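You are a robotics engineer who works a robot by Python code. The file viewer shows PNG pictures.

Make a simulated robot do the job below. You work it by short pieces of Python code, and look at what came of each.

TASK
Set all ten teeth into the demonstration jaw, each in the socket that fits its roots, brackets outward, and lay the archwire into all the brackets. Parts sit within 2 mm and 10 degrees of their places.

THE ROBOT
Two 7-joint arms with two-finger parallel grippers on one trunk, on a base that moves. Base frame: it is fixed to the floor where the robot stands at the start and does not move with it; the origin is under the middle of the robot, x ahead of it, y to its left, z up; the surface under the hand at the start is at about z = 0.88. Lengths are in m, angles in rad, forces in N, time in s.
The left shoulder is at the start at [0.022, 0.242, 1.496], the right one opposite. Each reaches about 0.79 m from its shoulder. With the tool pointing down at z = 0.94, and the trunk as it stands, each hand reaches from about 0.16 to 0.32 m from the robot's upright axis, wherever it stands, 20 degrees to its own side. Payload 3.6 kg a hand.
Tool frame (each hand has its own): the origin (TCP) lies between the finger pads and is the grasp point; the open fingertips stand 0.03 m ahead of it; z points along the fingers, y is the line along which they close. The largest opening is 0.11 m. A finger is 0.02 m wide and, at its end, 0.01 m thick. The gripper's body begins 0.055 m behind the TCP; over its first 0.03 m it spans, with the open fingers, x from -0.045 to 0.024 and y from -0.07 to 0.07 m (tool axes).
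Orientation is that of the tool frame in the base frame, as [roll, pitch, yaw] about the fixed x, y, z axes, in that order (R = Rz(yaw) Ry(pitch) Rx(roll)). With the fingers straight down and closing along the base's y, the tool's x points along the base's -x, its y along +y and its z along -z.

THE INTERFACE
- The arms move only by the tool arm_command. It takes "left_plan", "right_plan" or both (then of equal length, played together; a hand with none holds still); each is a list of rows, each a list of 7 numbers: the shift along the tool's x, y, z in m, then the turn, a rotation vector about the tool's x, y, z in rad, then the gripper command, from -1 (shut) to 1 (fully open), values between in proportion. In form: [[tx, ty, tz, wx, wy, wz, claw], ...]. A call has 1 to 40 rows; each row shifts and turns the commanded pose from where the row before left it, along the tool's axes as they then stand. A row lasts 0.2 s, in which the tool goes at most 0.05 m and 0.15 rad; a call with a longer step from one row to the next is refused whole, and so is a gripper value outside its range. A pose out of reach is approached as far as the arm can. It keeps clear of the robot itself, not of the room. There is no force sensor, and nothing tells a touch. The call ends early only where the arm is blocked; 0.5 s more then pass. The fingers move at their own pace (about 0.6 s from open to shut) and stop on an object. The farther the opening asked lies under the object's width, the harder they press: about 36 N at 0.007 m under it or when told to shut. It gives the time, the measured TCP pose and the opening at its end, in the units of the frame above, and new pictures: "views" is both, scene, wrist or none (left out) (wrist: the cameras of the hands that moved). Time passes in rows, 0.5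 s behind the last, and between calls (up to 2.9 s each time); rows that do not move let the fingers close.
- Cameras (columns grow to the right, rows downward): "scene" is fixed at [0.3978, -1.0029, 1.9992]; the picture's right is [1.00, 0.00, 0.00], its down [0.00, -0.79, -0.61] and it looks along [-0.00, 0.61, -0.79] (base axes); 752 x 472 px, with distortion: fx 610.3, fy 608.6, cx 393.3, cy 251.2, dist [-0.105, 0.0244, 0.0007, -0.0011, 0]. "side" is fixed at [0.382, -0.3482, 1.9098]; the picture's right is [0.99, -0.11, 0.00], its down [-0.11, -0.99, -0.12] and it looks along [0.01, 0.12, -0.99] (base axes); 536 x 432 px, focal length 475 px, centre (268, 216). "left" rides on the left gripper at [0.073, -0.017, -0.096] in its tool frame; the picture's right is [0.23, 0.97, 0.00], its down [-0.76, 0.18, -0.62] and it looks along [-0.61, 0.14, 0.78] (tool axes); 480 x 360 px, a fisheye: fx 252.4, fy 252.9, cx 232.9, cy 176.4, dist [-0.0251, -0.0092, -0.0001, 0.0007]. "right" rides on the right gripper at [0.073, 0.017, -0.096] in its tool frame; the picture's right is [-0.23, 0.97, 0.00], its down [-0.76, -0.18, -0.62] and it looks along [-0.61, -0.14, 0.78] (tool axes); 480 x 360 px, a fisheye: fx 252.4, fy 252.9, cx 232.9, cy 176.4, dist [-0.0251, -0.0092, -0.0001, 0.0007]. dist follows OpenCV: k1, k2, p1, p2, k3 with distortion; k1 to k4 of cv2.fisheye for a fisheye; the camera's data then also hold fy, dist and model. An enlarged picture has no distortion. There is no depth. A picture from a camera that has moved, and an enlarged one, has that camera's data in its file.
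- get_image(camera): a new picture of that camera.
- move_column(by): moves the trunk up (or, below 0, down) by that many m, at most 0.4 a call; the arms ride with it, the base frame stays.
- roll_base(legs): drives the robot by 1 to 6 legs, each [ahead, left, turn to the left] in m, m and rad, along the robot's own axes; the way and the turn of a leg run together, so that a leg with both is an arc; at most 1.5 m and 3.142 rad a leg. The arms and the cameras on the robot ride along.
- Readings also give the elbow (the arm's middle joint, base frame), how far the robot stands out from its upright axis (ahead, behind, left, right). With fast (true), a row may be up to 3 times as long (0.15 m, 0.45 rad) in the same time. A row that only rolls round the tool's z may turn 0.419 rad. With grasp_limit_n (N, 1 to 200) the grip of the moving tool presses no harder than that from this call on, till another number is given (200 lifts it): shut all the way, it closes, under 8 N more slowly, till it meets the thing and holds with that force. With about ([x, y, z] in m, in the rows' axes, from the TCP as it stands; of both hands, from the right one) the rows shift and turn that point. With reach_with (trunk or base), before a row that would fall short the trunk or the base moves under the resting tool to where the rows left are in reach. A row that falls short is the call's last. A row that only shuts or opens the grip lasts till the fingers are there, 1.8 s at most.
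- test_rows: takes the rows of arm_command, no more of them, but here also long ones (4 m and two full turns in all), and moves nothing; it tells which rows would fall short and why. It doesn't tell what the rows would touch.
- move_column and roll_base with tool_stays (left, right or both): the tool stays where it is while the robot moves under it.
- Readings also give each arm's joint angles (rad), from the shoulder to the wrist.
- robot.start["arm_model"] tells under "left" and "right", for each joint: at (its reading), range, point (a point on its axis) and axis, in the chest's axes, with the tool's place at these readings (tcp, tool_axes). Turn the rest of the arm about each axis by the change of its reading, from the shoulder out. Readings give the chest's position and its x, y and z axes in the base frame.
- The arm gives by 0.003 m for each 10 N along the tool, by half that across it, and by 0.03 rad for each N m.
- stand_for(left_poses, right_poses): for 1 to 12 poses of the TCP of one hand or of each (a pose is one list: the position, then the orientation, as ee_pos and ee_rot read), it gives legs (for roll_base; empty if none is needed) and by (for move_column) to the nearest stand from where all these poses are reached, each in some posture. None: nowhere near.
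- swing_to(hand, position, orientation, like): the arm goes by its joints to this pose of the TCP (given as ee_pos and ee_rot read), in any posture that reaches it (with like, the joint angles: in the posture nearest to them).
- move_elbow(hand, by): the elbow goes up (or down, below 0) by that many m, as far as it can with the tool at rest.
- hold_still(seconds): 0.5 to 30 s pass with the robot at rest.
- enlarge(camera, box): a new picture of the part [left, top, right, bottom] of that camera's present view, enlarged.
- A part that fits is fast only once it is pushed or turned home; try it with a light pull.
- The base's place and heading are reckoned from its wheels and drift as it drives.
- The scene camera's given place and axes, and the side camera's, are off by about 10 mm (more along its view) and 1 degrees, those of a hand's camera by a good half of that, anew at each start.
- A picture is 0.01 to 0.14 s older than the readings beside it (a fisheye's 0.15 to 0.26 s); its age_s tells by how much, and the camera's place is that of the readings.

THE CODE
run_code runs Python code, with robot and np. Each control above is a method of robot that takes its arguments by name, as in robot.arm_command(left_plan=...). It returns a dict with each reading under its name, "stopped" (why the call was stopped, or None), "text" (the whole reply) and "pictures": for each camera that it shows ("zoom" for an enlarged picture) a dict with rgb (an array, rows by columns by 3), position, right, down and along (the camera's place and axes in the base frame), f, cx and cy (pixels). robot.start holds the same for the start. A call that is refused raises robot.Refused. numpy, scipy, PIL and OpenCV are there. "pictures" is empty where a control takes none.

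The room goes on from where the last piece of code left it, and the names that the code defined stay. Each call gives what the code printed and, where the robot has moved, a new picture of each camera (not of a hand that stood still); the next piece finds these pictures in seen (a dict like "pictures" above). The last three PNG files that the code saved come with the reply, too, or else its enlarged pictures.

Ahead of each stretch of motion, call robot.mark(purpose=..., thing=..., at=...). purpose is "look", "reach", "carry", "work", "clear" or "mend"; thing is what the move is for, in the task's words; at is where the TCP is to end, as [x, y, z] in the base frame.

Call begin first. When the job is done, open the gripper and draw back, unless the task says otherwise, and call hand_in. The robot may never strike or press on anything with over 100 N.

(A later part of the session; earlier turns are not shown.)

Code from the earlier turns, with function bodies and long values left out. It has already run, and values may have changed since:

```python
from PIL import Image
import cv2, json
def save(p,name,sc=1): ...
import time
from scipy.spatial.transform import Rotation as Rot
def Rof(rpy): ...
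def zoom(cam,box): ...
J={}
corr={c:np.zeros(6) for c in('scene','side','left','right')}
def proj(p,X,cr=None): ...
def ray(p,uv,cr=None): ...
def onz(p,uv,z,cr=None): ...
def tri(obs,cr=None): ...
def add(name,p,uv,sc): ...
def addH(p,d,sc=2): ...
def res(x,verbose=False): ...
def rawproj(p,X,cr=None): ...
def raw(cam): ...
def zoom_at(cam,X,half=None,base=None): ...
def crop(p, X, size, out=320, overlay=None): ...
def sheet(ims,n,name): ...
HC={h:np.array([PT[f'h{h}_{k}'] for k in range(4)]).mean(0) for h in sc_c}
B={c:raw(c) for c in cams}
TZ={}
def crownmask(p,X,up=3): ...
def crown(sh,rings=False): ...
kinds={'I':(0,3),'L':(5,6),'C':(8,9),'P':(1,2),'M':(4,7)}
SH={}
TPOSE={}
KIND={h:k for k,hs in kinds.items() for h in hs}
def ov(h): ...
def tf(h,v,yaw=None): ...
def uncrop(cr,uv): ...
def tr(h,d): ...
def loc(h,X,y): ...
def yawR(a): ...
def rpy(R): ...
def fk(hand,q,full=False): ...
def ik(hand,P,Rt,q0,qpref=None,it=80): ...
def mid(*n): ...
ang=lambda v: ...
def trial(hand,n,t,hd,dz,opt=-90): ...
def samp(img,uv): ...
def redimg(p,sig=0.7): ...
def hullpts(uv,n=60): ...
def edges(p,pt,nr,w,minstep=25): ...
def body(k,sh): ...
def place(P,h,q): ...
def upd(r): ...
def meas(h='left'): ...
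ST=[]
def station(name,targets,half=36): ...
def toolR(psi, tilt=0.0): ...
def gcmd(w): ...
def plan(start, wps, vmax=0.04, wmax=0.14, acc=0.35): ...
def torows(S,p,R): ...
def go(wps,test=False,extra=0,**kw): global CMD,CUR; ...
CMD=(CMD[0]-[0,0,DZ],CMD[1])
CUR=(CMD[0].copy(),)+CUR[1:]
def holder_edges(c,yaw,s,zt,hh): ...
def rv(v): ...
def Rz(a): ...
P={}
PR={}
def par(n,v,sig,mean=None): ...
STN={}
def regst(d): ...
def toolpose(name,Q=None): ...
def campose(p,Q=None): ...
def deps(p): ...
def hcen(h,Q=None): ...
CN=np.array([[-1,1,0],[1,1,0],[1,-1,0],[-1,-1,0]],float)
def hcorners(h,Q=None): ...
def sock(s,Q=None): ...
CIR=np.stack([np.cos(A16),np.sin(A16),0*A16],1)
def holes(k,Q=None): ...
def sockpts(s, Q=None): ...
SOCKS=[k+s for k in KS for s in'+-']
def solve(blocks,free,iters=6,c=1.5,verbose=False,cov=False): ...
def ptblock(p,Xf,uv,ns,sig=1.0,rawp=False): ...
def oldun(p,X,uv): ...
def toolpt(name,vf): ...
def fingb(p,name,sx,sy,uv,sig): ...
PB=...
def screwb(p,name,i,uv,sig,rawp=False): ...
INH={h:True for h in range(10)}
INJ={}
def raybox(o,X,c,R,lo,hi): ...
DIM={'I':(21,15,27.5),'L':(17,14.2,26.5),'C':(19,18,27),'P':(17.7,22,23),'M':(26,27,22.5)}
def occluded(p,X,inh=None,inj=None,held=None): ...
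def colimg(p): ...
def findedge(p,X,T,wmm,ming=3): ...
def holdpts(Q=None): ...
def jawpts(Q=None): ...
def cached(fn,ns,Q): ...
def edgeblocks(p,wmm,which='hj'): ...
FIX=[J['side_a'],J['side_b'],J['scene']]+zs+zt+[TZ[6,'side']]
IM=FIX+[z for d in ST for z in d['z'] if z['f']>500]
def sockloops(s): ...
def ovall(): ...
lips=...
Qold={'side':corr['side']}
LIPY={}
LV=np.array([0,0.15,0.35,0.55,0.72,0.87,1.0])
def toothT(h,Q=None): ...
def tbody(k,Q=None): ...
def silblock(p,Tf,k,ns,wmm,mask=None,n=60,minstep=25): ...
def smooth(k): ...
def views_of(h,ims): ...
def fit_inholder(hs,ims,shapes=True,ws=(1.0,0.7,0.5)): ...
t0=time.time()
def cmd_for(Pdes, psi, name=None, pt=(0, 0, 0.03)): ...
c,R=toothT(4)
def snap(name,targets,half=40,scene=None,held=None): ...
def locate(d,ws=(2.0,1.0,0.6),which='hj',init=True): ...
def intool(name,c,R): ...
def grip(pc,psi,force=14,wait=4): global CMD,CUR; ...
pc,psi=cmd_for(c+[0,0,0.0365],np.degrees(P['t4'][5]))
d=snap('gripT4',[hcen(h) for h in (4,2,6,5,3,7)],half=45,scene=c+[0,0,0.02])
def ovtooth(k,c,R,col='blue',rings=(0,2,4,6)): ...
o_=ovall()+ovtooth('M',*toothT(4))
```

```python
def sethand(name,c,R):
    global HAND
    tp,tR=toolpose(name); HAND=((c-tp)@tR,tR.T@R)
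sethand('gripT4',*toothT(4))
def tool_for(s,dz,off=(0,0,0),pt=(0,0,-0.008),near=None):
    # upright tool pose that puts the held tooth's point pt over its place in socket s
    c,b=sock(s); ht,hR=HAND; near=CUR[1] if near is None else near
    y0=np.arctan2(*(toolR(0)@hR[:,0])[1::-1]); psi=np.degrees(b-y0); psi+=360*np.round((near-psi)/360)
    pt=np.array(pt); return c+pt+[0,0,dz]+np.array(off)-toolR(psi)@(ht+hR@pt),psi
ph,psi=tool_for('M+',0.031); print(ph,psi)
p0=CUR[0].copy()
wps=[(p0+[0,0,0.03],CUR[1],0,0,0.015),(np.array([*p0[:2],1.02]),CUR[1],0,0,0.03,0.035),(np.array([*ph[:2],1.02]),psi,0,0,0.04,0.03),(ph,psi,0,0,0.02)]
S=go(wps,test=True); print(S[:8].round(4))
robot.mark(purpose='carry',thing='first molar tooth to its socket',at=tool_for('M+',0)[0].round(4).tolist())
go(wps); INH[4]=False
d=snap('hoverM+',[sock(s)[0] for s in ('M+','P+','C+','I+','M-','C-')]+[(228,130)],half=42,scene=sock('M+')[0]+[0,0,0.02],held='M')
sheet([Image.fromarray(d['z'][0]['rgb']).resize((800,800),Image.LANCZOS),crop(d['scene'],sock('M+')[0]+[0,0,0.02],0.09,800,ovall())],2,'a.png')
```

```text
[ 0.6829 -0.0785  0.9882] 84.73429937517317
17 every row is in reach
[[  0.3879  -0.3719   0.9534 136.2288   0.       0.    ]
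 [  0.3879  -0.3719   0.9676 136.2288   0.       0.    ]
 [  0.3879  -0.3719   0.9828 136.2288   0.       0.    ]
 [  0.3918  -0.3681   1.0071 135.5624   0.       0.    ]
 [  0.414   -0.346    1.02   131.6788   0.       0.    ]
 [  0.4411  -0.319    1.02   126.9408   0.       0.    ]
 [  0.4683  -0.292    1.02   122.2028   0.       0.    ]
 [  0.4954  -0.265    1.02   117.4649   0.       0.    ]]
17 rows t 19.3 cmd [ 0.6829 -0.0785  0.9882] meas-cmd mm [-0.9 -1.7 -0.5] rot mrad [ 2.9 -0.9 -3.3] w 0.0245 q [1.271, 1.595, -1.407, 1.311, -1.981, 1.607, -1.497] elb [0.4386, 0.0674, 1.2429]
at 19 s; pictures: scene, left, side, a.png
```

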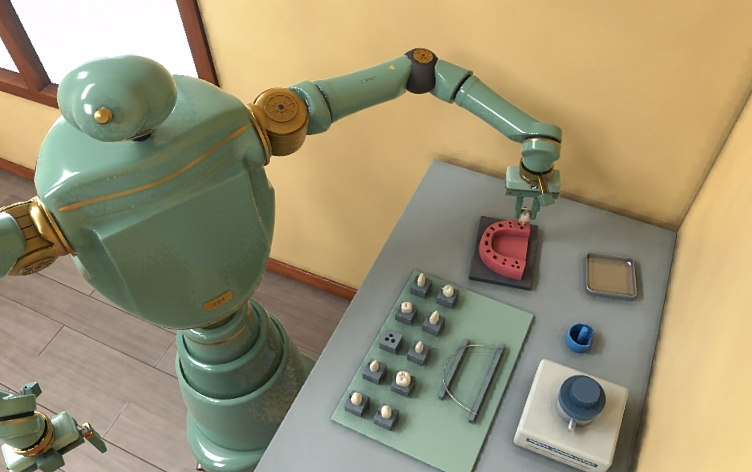

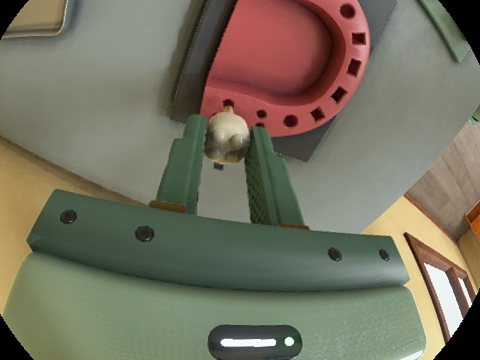

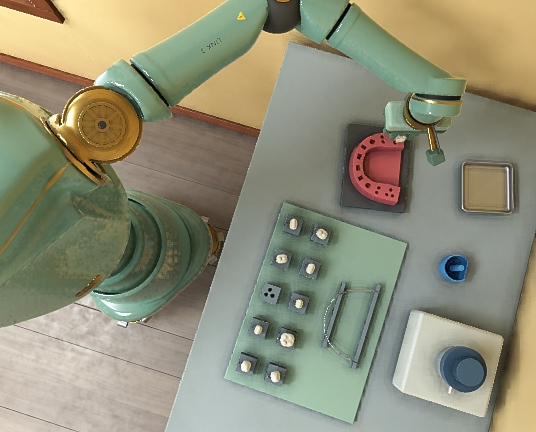

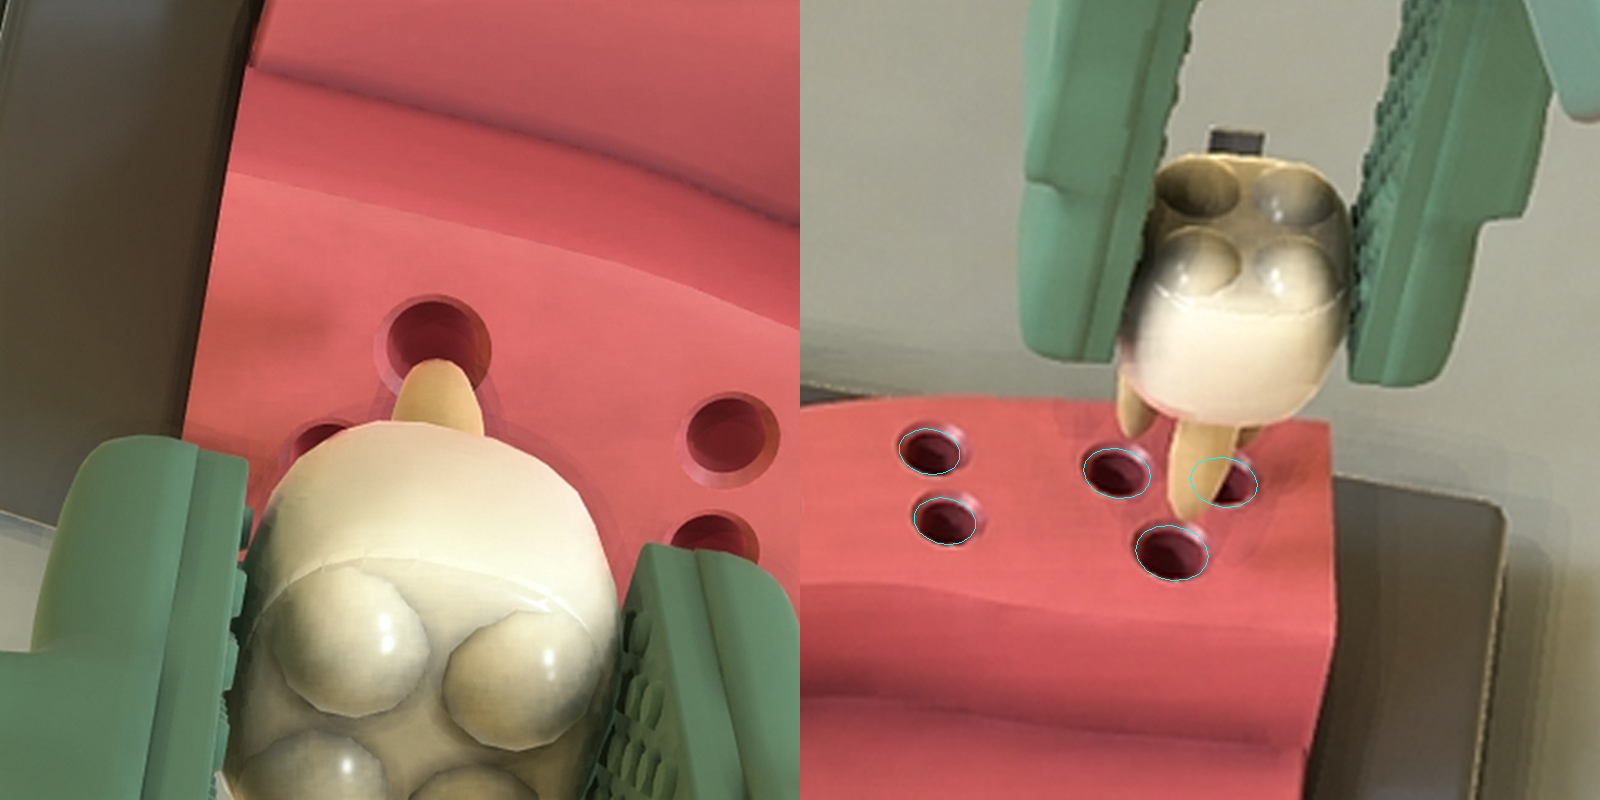

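```python
par('cham',[0.001,0.0011],[0.0002,0.0003])
def sockpts(s,Q=None,outer=False):
    Q=P if Q is None else Q
    d=Q['jdim']; c,b=sock(s,Q); e=Q['cham'][0] if outer else 0; c=c-[0,0,0 if outer else Q['cham'][1]]
    if s[0] in'IL':
        a=d[0:2] if s[0]=='I' else d[2:4]; C=CN*[a[0]+e,a[1]+e,0]; u=np.array([.2,.4,.6,.8])
        X=np.vstack([C[i]+u[:,None]*(C[(i+1)%4]-C[i]) for i in range(4)]); T=np.vstack([np.tile(C[(i+1)%4]-C[i],(4,1)) for i in range(4)])
    else:
        X=np.vstack([CIR*(r+e)+[x,y,0] for x,y,r in holes(s[0],Q)]); T=np.vstack([CIR[:,[1,0,2]]*[1,-1,0] for _ in holes(s[0],Q)])
    R=Rz(b); return c+X@R.T,(T/np.linalg.norm(T,axis=1,keepdims=True))@R.T
def jawpts_o(Q=None):
    r=[sockpts(s,Q,True) for s in SOCKS]; return np.vstack([a for a,b in r]),np.vstack([b for a,b in r])
def sockloops(s):
    c,b=sock(s); d=P['jdim']; out=[]
    for e,dz in((0,-P['cham'][1]),(P['cham'][0],0)):
        if s[0] in'IL':
            a=d[0:2] if s[0]=='I' else d[2:4]; L=[CN*[a[0]+e,a[1]+e,0]]
        else: L=[CIR*(r+e)+[x,y,0] for x,y,r in holes(s[0])]
        out+=[c+[0,0,dz]+np.vstack([l,l[:1]])@Rz(b).T for l in L]
    return out
JNS=['jaw','jsh','jdim','cham']
def edgeblocks(p,wmm,which='hj'):
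    out=[]
    for key,fn,ns in(('h',holdpts,['hold']),('j',jawpts,JNS),('jo',jawpts_o,JNS)):
        if key[0] not in which: continue
        if key=='jo' and wmm>0.61: continue
        X,T=fn(P); o,R=campose(p); dep=((X-o)@R)[:,2]; vis=dep>0.01; uv=proj(p,X); Hh,W=p['rgb'].shape[:2]; vis&=(uv[:,0]>0)&(uv[:,0]<W)&(uv[:,1]>0)&(uv[:,1]<Hh)
        if key=='jo':
            vis&=p['f']/np.maximum(dep,0.01)>4500; vis&=np.linalg.norm(uv-proj(p,jawpts(P)[0]),axis=1)>4.0
        i=np.where(vis)[0]
        if len(i): i=i[~occluded(p,X[i],p.get('inh'),p.get('inj'))]
        if len(i)<4: continue
        e,n,ok,ppm=findedge(p,X[i],T[i],min(wmm,0.35) if key=='jo' else wmm,2 if key=='jo' else 3); i,e,n=i[ok],e[ok],n[ok]
        if len(i)<4: continue
        sig=max(0.7,(0.2 if key=='h' else 0.15)*ppm)*max(1,np.sqrt(len(i)/40))
        out.append((lambda Q,i=i,e=e,n=n,fn=fn,ns=ns,sig=sig:((proj(p,cached(fn,ns,Q)[i])-e)*n).sum(1)/sig,deps(p)+ns))
    return out
P['jaw'][3]+=0.0005
locate(d,ws=(3.0,1.5,0.8,0.5))
def globalBA(ws=(0.6,0.5),show=True):
    ims=FIX+[z for s in ST for z in s['z'] if z['f']>500]
    free=['scene','side','hc','drift','hold','fing','screw']+JNS+['st_'+s['name'] for s in ST]
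    for wmm in ws:
        EB=[b for p in ims for b in edgeblocks(p,wmm)]
        sd=solve(EB+PB,free,iters=2,verbose=True,cov=True)
    if show:
        for k in free: print(k,P[k],'sd',(sd[k]*1e3).round(1),((P[k]-PR[k][0])*1e3).round(1) if k[:3]=='st_' else '')
globalBA((0.7,0.6,0.5))
def ovall(): return [(np.vstack([Q,Q[:1]]),'red') for Q in [hcorners(h) for h in range(10)]]+[(l,'cyan') for s in SOCKS for l in sockloops(s)]
def heldT(name,Q=None):
    Q=P if Q is None else Q
    tp,tR=toolpose(name,Q); q=Q['ih']; return tp+tR@q[:3],tR@rv(q[3:])@IHR
def roots(k): return [(0,0)] if k in'ILC' else [h[:2] for h in holes(k)]
def ovroots(k,c,R,L=0.02): return [(np.array([[x,y,0],[x,y,-L]])@R.T+c,'blue') for x,y in roots(k)]
IHR=HAND[1].copy(); par('ih',[*HAND[0],0,0,0],[.001,.0005,.0007,.03,.06,.03])
cc,RR=heldT('hoverM+'); o_=ovall()+ovtooth('M',cc,RR)+ovroots('M',cc,RR)
sheet([crop(d['z'][0],cc,0.05,800,o_),crop(d['scene'],cc-[0,0,.01],0.07,800,o_)],2,'a.png')
sheet([crop(d['z'][i],sock(s)[0],0.06,500,o_) for i,s in((1,'P+'),(2,'C+'),(3,'I+'),(5,'C-'))],4,'b.png')
```

```text
n 225 med 0.94 p90 1.75
hoverM+ vis-read [ 1.3  0.4  0.8 -1.1  0.5  0.1] act-cmd [ 0.2 -0.9 -0.3] [ 2.3  0.5 -1.9]
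n 3938 med 0.29 p90 1.04
n 4086 med 0.24 p90 0.93
n 4117 med 0.23 p90 0.87
scene [ 0.012  -0.0003  0.0215  0.0097 -0.016  -0.0083] sd [1.4 1.4 1.4 1.1 1.2 1.1] 
side [-0.0037 -0.0091  0.0147  0.0044  0.0046 -0.0148] sd [2.9 1.9 1.1 1.9 2.9 1.2] 
hc [ 0.0717 -0.0164 -0.0991 -0.007   0.0217  0.0134] sd [0.3 0.1 0.5 0.6 0.9 1. ] 
drift [0.0006 0.0019 0.0115] sd [1.  0.9 1.2] 
hold [ 0.4488 -0.236  -0.4274  0.0748  0.0618  0.0357  0.9109  0.023 ] sd [0.4 0.4 1.2 0.1 0.1 0.  0.6 2. ] 
fing [0.0097 0.0008 0.0298] sd [0.1 0.1 0.3] 
screw [ 0.0234  0.0252  0.0457 -0.0641] sd [0.3 0.2 0.2 0.5] 
jaw [ 0.5995 -0.1181  2.9208  0.921 ] sd [0.5 0.5 1.3 0.6] 
jsh [-0.      0.0124  0.1741 -0.0075  0.0336  0.5791 -0.0243  0.0472  1.0472 -0.0459  0.0551  1.2916 -0.0718  0.0569  1.4477] sd [0.  0.  7.5 0.  0.1 8.3 0.1 0.1 0.1 0.1 0.1 5.4 0.1 0.1 6.2] 
jdim [0.0038 0.0058 0.0048 0.0038 0.0053 0.0052 0.0033 0.0057 0.006  0.0034 0.0038] sd [0.  0.  0.  0.  0.  0.  0.  0.1 0.1 0.  0.1] 
cham [0.001 0.001] sd [0.  0.1] 
st_start [ 0.3408 -0.0688  1.1945 -0.0006 -0.0005 -0.0004] sd [0.7 0.7 0.4 0.6 0.8 1. ] [ 0.   0.  -1.  -1.3  0.1 -0. ]
st_afterbase [ 0.0938 -0.517   1.1954 -0.0003 -0.0005  0.0009] sd [0.6 0.5 0.4 0.6 0.8 0.5] [-1.3 -1.1 -0.2 -0.9 -0.5  0.5]
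st_high [ 0.3858 -0.3757  1.2594 -0.0013  0.0002  0.0009] sd [0.4 0.3 0.3 0.6 0.8 0.4] [-0.5  0.3 -0.1 -0.4 -0.3  0.8]
st_hoverT4 [ 0.386  -0.3761  1.0114 -0.0008  0.0013 -0.0003] sd [0.3 0.3 0.3 0.6 0.8 0.5] [ 0.2 -1.   0.4 -0.2  1.1 -0.4]
st_atT4 [ 0.387  -0.3705  0.9475  0.001  -0.0015  0.0006] sd [0.3 0.3 0.3 0.7 0.9 0.5] [-0.1  1.1  0.6  0.3 -0.2  0. ]
st_gripT4 [ 0.3877 -0.3726  0.9477  0.0008 -0.0008 -0.0008] sd [0.3 0.3 0.3 0.7 0.9 0.5] [ 1.2  1.   0.1  0.9 -0.3 -0.9]
st_hoverM+ [ 0.6822 -0.08    0.9876  0.0001  0.0004 -0.0015] sd [0.5 0.5 0.3 1.  0.9 0.7] [ 0.5 -0.3  0.5  0.3  0.1  0.1]
at 19 s; pictures: a.png, b.png
```

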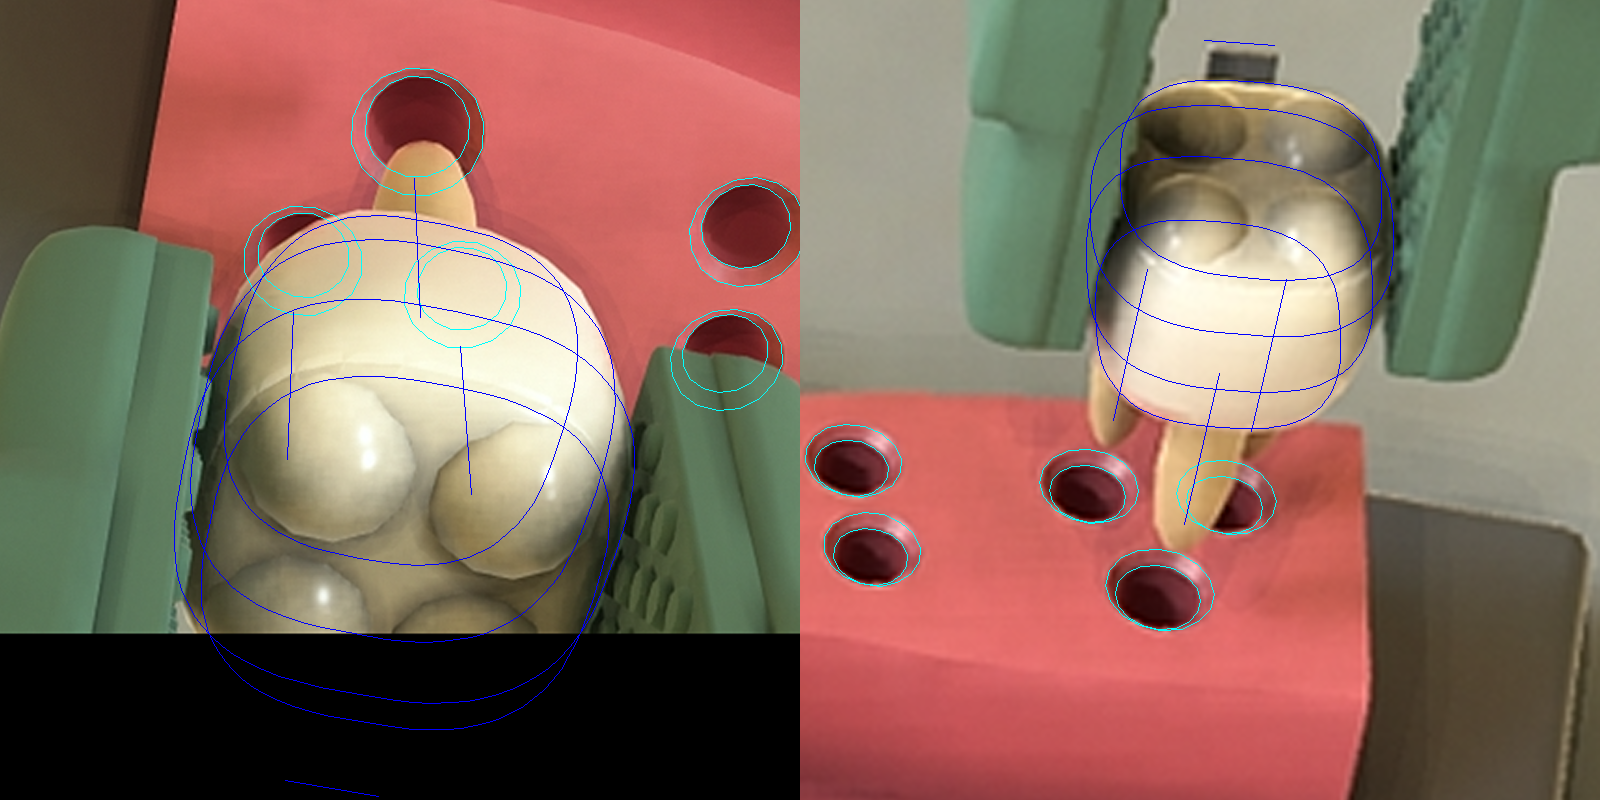

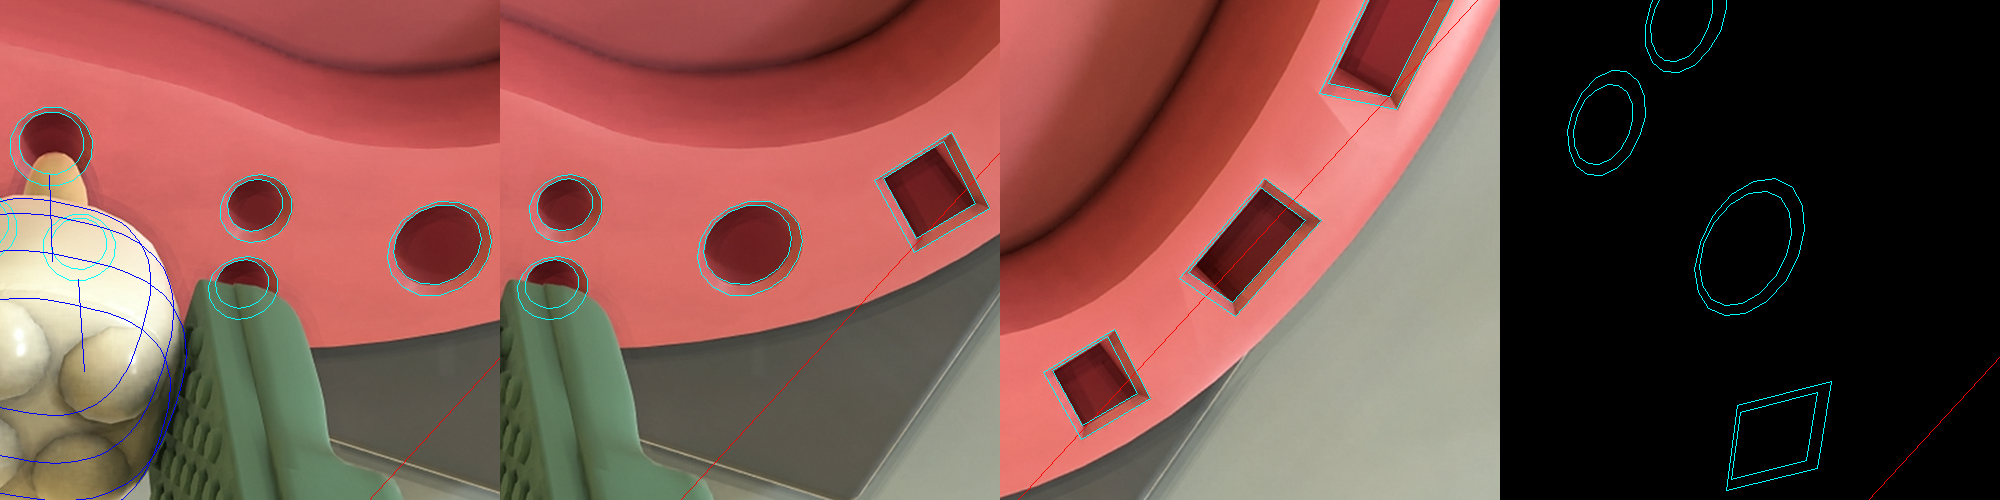

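```python
def uncrop(cr,uv):
    p,X,size,out=cr; o,R=campose(p); c=proj(p,X); dist=((X-o)@R)[2]; h=size/2*p['f']/dist
    return c-h+(np.array(uv,float)%out)*(2*h/out)
a=uncrop((d['z'][0],cc,0.05,800),(424,166)); b=uncrop((d['scene'],cc-[0,0,.01],0.07,800),(382,533)); b2=uncrop((d['scene'],cc-[0,0,.01],0.07,800),(310,430))
X=tri([(d['z'][0],a),(d['scene'],b)]); cs,bs=sock('M+'); print('tip in socket frame',((X-cs)@Rz(bs)*1e3).round(1),holes('M'),'tooth frame',((X-cc)@RR*1e3).round(1))
print(((onz(d['scene'],b2,X[2])-cs)@Rz(bs)*1e3).round(1))
def fingermask(p,name):
    tp,tR=toolpose(name); w=STN[name]['w']/2; o,_=campose(p)
    def m(X):
        occ=raybox(o,X,tp,tR,[-.0108,w-.0003,-.06],[.0108,w+.016,.031])|raybox(o,X,tp,tR,[-.0108,-w-.016,-.06],[.0108,-w+.0003,.031])|raybox(o,X,tp,tR,[-.03,-.07,-.09 if p['cam']=='left' else -.3],[.026,.07,-.053])
        if p['cam']!='left': occ|=raybox(o,X,tp,tR,[0.02,-.04,-.15],[.1,.01,-.075])
        return occ
    return m
def fit_held(name,k,ims,ws=(1.2,0.8,0.5),extra=[]):
    for wmm in ws:
        bl=[]
        for p in ims:
            f,ns=silblock(p,lambda Q:heldT(name,Q),k,['ih'],wmm,mask=fingermask(p,name),n=90,minstep=12); bl.append((f,ns))
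        solve(bl+extra,['ih'],iters=3,verbose=wmm==ws[-1])
    print('in hand',(P['ih'][:3]*1e3).round(2),np.degrees(P['ih'][3:]).round(2))
fit_held('hoverM+','M',[d['z'][-1],d['scene']])
cc2,RR2=heldT('hoverM+'); print('tooth frame',((X-cc2)@RR2*1e3).round(1))
o_=[(l,'cyan') for l in sockloops('M+')]+ovtooth('M',cc2,RR2)+ovroots('M',cc2,RR2,0.022)
sheet([crop(d['z'][-1],cc2+[0,0,.005],0.055,800,o_),crop(d['scene'],cc-[0,0,.01],0.07,800,o_)],2,'a.png')
```

```text
tip in socket frame [-7.9 -0.2 10.3] [(np.float64(0.00574568272171149), np.float64(0.006023809567630338), np.float64(0.0033697112484918886)), (np.float64(0.00574568272171149), np.float64(-0.006023809567630338), np.float64(0.0033697112484918886)), (np.float64(-0.00574568272171149), 0, np.float64(0.003754764623066356))] tooth frame [ -6.9   0.3 -19.8]
[ 3.5  5.9 10.3]
n 63 med 0.48 p90 0.98
in hand [-0.76 -0.08 36.34] [-0.52 -2.42  0.78]
tooth frame [ -7.8   0.2 -19.6]
at 19 s; pictures: a.png
```

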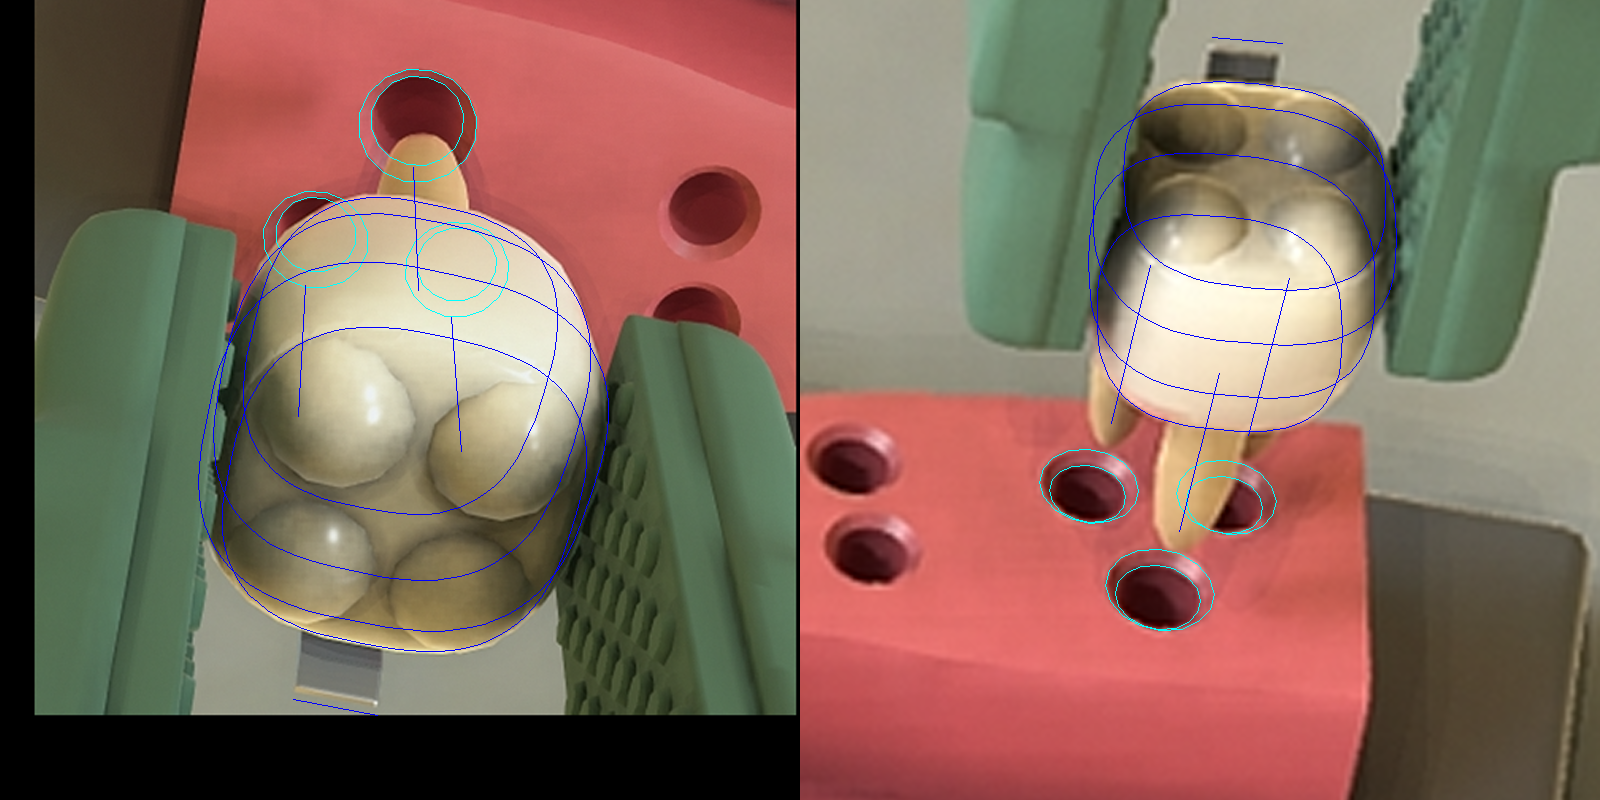

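```python
def toolcrop(p,name,pt=(0,0,0.033),size=0.055,out=800,ov=None):
    tp,tR=toolpose(name); return crop(p,tp+tR@np.array(pt),size,out,ov)
def slipview(n0,p0,n1,p1,pt=(0,0,0.03),size=0.055):
    a=np.array(toolcrop(p0,n0,pt,size)); b=np.array(toolcrop(p1,n1,pt,size))
    e=cv2.Canny(cv2.GaussianBlur(a,(5,5),1.2),15,40)>0; c=b.copy(); c[e]=(0,0,255)
    return [Image.fromarray(a),Image.fromarray(c)]
sheet(slipview('gripT4',STN['gripT4']['z'][0],'hoverM+',d['z'][-1]),2,'a.png')
zz=zoom_at('side',cs+[0,0,0.01],base=B['side']); save(zz,'b.png',2)
z4=zoom_at('scene',hcen(4),base=B['scene']); z5=zoom_at('side',hcen(4),base=B['side'])
sheet([crop(z4,hcen(4),0.06,600),crop(z5,hcen(4),0.06,600)],2,'c.png')
```

```text
at 19 s; pictures: a.png, b.png, c.png
```

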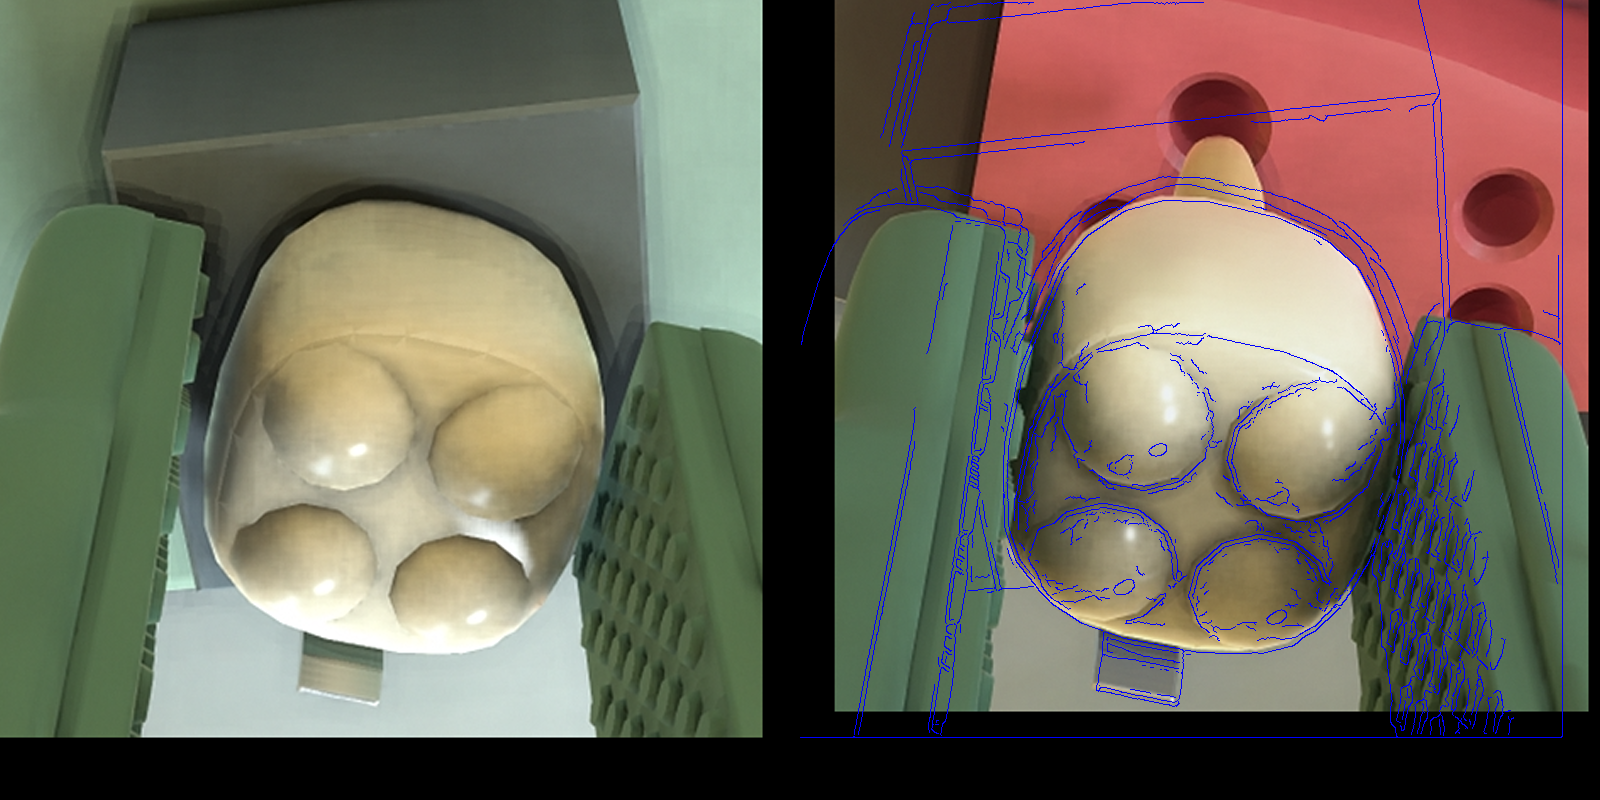

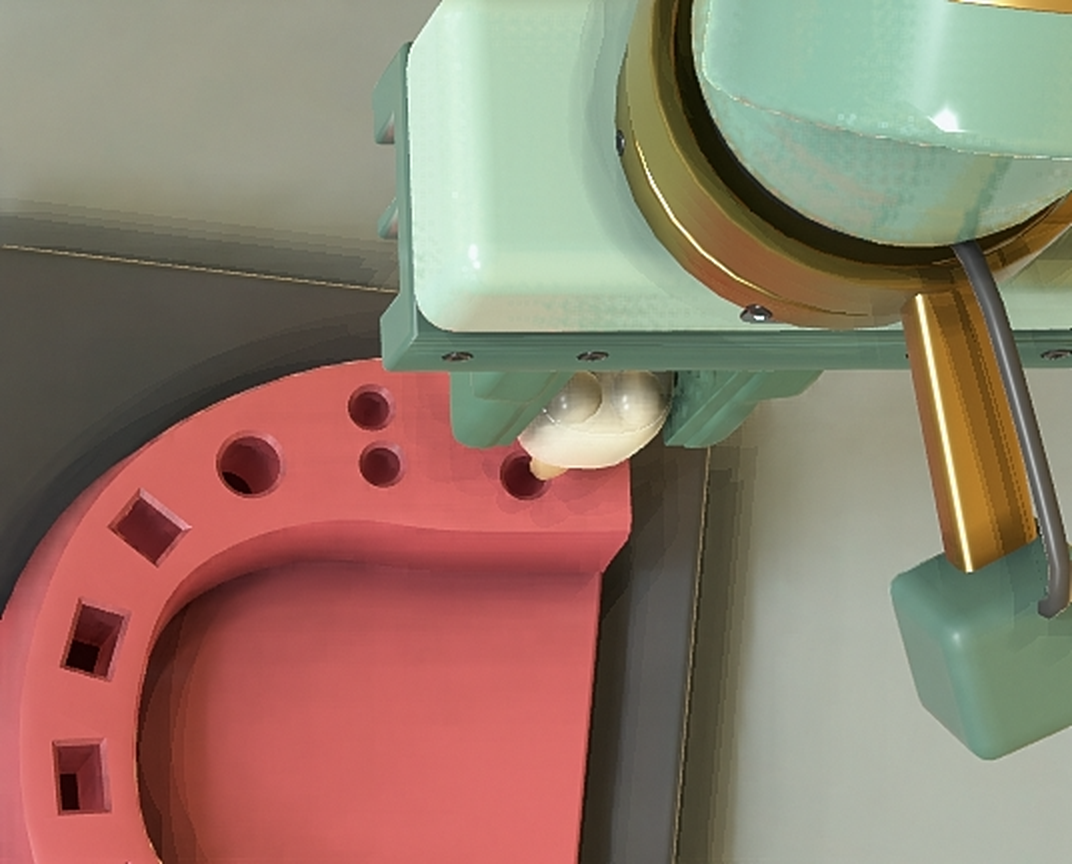

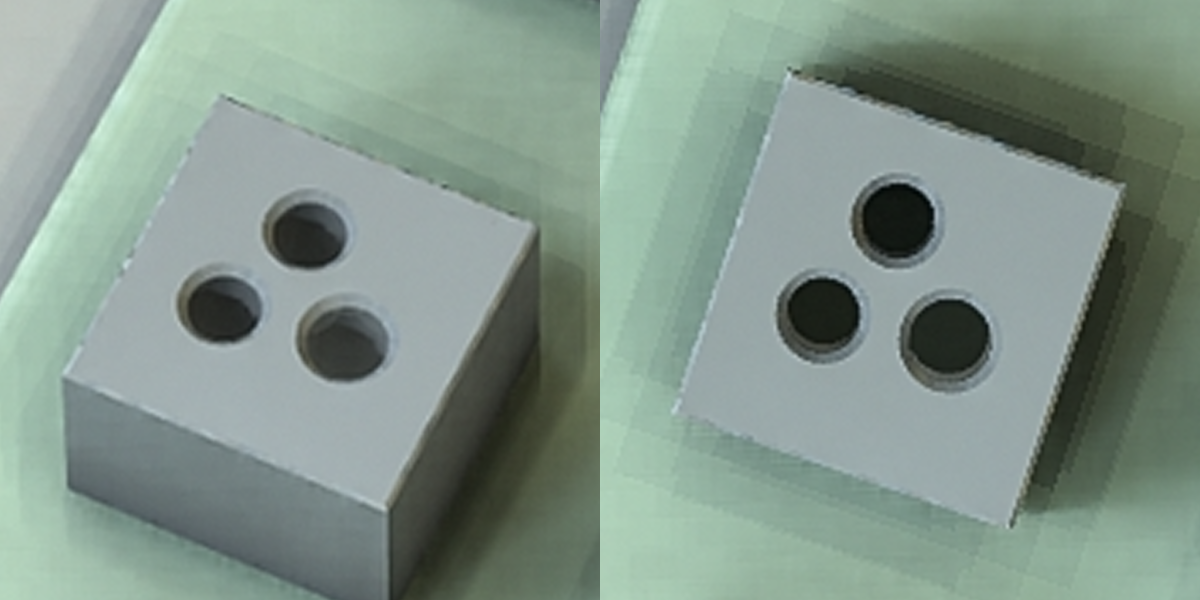

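```python
X=tri([(d['z'][0],a),(d['scene'],b),(zz,np.array((540,469))/2)]); print('tip in socket frame',((X-cs)@Rz(bs)*1e3).round(1),'tooth frame',((X-cc)@RR*1e3).round(1))
for p,uv in[(d['z'][0],a),(d['scene'],b),(zz,np.array((540,469))/2)]:
    print(p['cam'],(proj(p,X)-uv).round(1),[((onz(p,uv,cs[2]+z)-cs)@Rz(bs)*1e3).round(1) for z in(0.008,0.009)])
print('tooth origin in socket frame',((cc-cs)@Rz(bs)*1e3).round(1),np.degrees(Rot.from_matrix(Rz(bs).T@RR).as_euler('xyz')).round(1))
E=np.array([onz(z5,uncrop((z5,hcen(4),0.06,600),uv),hcen(4)[2]) for uv in[(897,220),(822,315),(948,341)]])-hcen(4); print(E@Rz(np.radians(136))*1e3,ang((E[0]+E[1])/2-E[2]))
```

```text
tip in socket frame [-7.3 -0.1  9.5] tooth frame [ -6.3   0.4 -20.6]
left [-0.6  1.5] [array([-6.9,  0.1,  8. ]), array([-7.3, -0. ,  9. ])]
scene [-0.6  0.2] [array([-5.9, -0.6,  8. ]), array([-6.8, -0.4,  9. ])]
side [0.5 0.3] [array([-6.8, -0.4,  8. ]), array([-7. , -0.1,  9. ])]
tooth origin in socket frame [-0.9 -0.3 30.1] [-0.6  0.1 -0.1]
[[ 5.1332 -6.0228  0.    ]
 [ 5.2041  5.9945  0.    ]
 [-6.2721  0.2045  0.    ]] 134.90529845122578
at 19 s; pictures: none, as the robot has not moved
```

```python
SOFF={'M':0.00055}
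def seat(s):
    c,b=sock(s); return c+Rz(b)@[SOFF.get(s[0],0),0,0],b
def insert_target(name,s,c,R,pt=(0,0,-0.006),dyaw=0.0):
    # commanded pose that brings the held tooth (now at c,R) home
    cs,bs=seat(s); cp,cR=STN[name]['cmd']; da=np.arctan2(*(Rz(bs).T@R[:,0])[1::-1])+np.radians(dyaw); pt=np.array(pt)
    q=c+R@pt; return cs+pt+Rz(-da)@(cp-q),CUR[1]-np.degrees(da)
pi_,psi=insert_target('hoverM+','M+',cc,RR,dyaw=-0.6); print(pi_,psi,CUR)
go([(np.array([*pi_[:2],CUR[0][2]-0.005]),psi,0,0,0.005,0.002),(pi_-[0,0,0.0012],psi,0,0,0.007)],extra=1)
d=snap('inM+',[sock(s)[0] for s in ('M+','P+','C+','I+','I-')],half=44,scene=sock('M+')[0]+[0,0,0.01],held='M'); INJ['M+']=4
for z in d['z']: z['inj']=dict(INJ)
locate(d)
cc,RR=heldT('inM+'); P['ih']=PR['ih'][0].copy(); cc,RR=heldT('inM+'); cs,bs=seat('M+')
print('tooth if no slip',((cc-cs)@Rz(bs)*1e3).round(1))
o_=ovtooth('M',cs,Rz(bs))
sheet(slipview('gripT4',STN['gripT4']['z'][0],'inM+',d['z'][0])[1:]+[crop(d['z'][0],cs+[0,0,.005],0.055,800,o_)],2,'a.png')
sheet([crop(d['scene'],cs+[0,0,.005],0.06,800,o_),crop(d['scene'],cs+[0,0,.005],0.06,800)],2,'b.png')
```

```text
[ 0.6826 -0.0769  0.9581] 85.47728658301162 (array([ 0.6829, -0.0785,  0.9882]), np.float64(84.73429937517317), np.float64(0.0), np.float64(0.0))
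7 rows t 21.2 cmd [ 0.6826 -0.0769  0.9569] meas-cmd mm [-0.1 -1.7 -0.8] rot mrad [-0.2 -2.6 -6.3] w 0.0 q [1.215, 1.573, -1.449, 1.285, -1.904, 1.48, -1.449] elb [0.4418, 0.061, 1.2329]
n 226 med 1.3 p90 2.69
inM+ vis-read [-0.4 -0.3 -0.4 -0.4 -1.1 -0.1] act-cmd [-1.2 -1.6 -1.1] [ 0.3 -4.1 -5.4]
tooth if no slip [-0.2  0.5 -1.6]
at 21 s; pictures: scene, left, side, a.png, b.png
```

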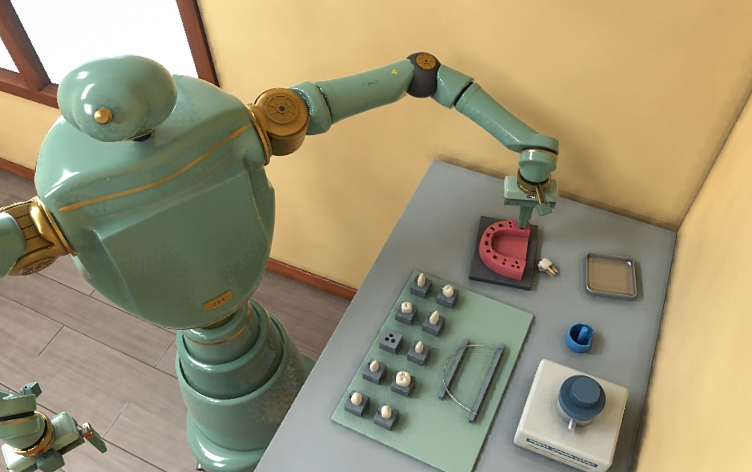

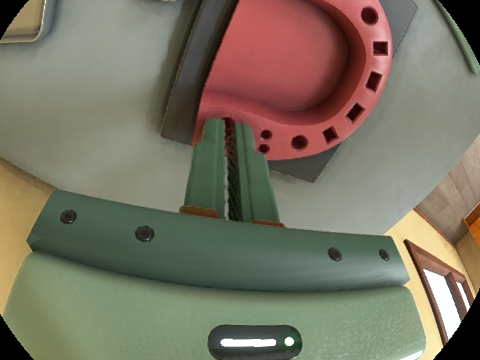

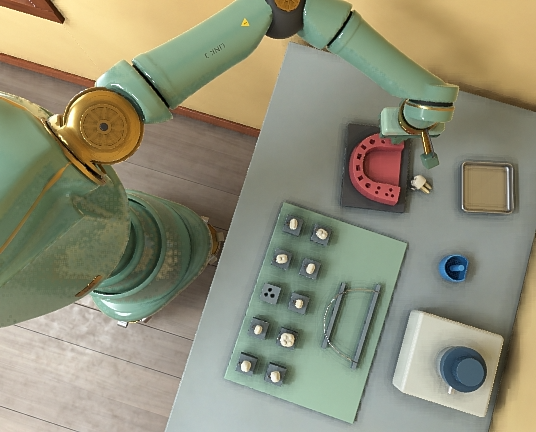

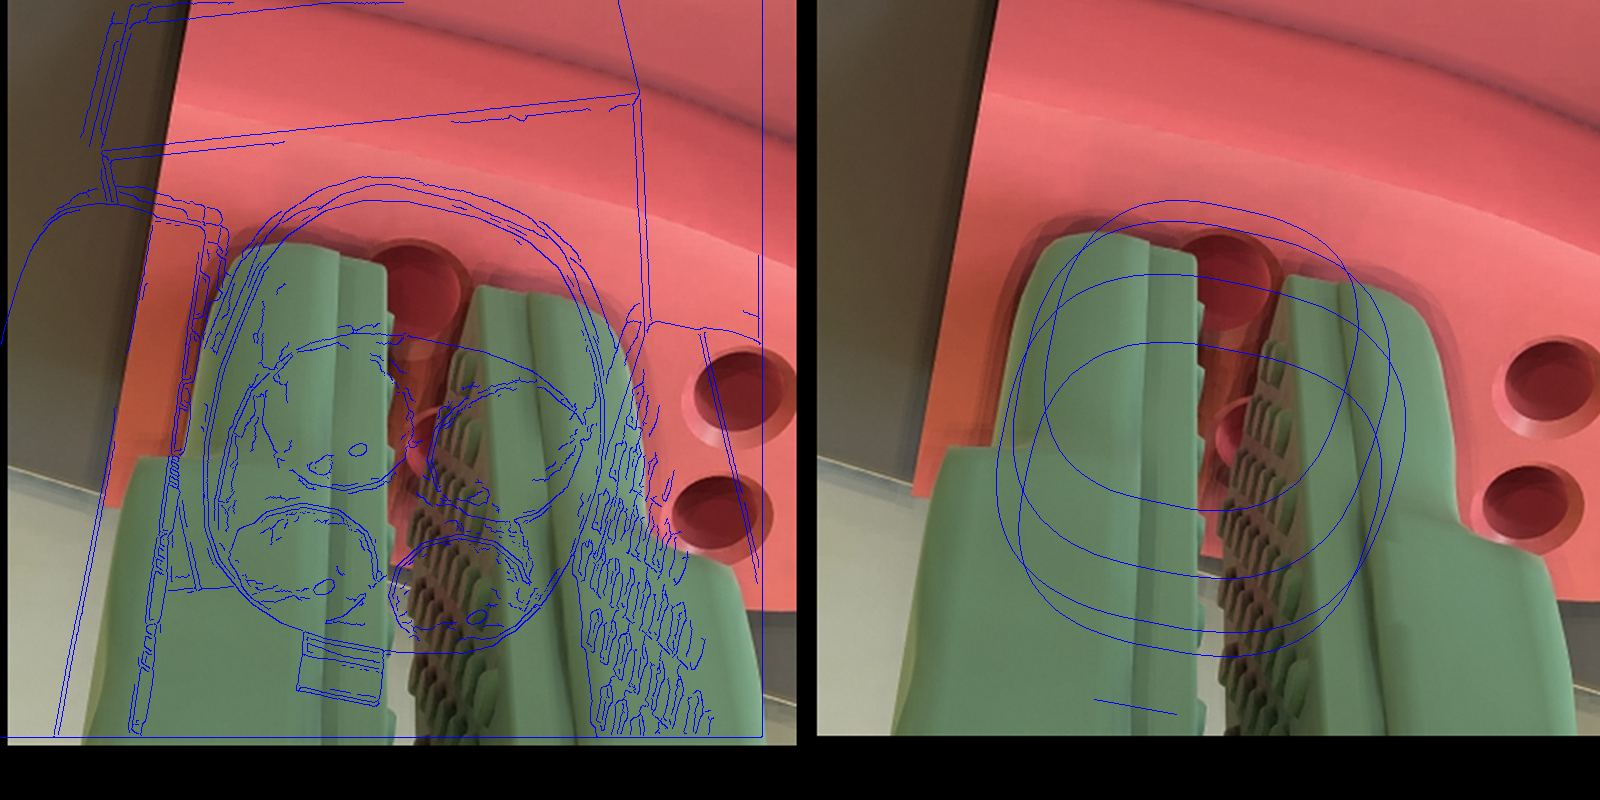

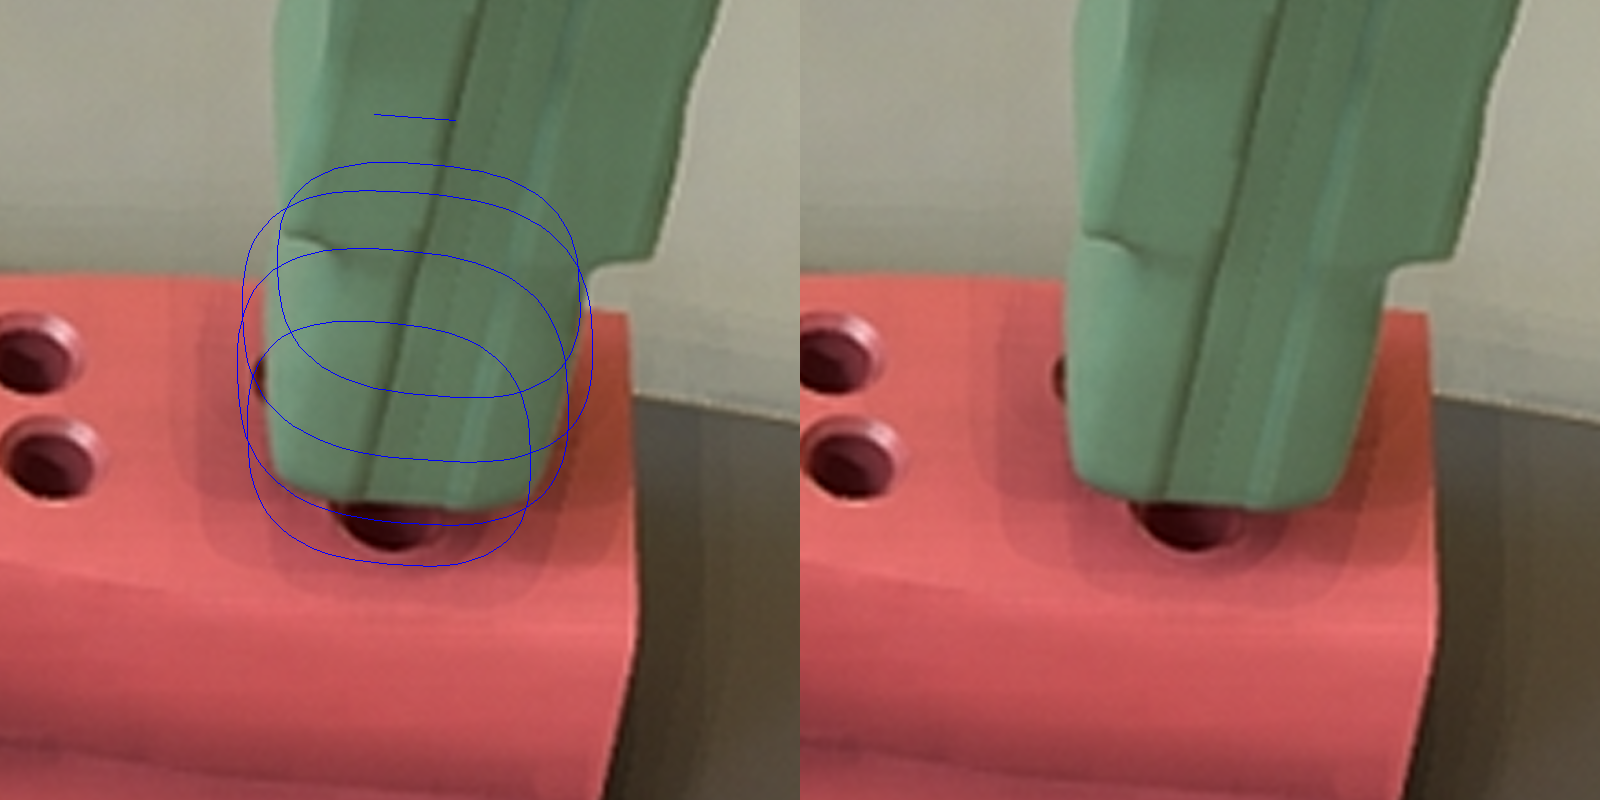

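```python
del INJ['M+']
for z in d['z']: z['inj']={}
d['held']=None
XT=onz(B['side'],np.array([422.,184.]),0.895); print(XT)
F1=zoom_at('scene',XT,base=B['scene']); F2=zoom_at('side',XT,base=B['side'])
sheet([crop(F1,XT,0.08,800),crop(F2,XT,0.08,800)],2,'a.png')
Jn=zoom('scene',[445,213,570,292]); Js=zoom('side',[333,147,422,219])
def diffview(a,b):
    e=cv2.Canny(cv2.GaussianBlur(a['rgb'],(3,3),0.8),30,70)>0; c=b['rgb'].copy(); c[e]=(0,0,255); return c
save(diffview(J['scene'],Jn),'b.png',2); save(diffview(J['side_b'],Js),'c.png',2)
```

```text
[ 0.735  -0.1735  0.895 ]
at 21 s; pictures: a.png, b.png, c.png
```

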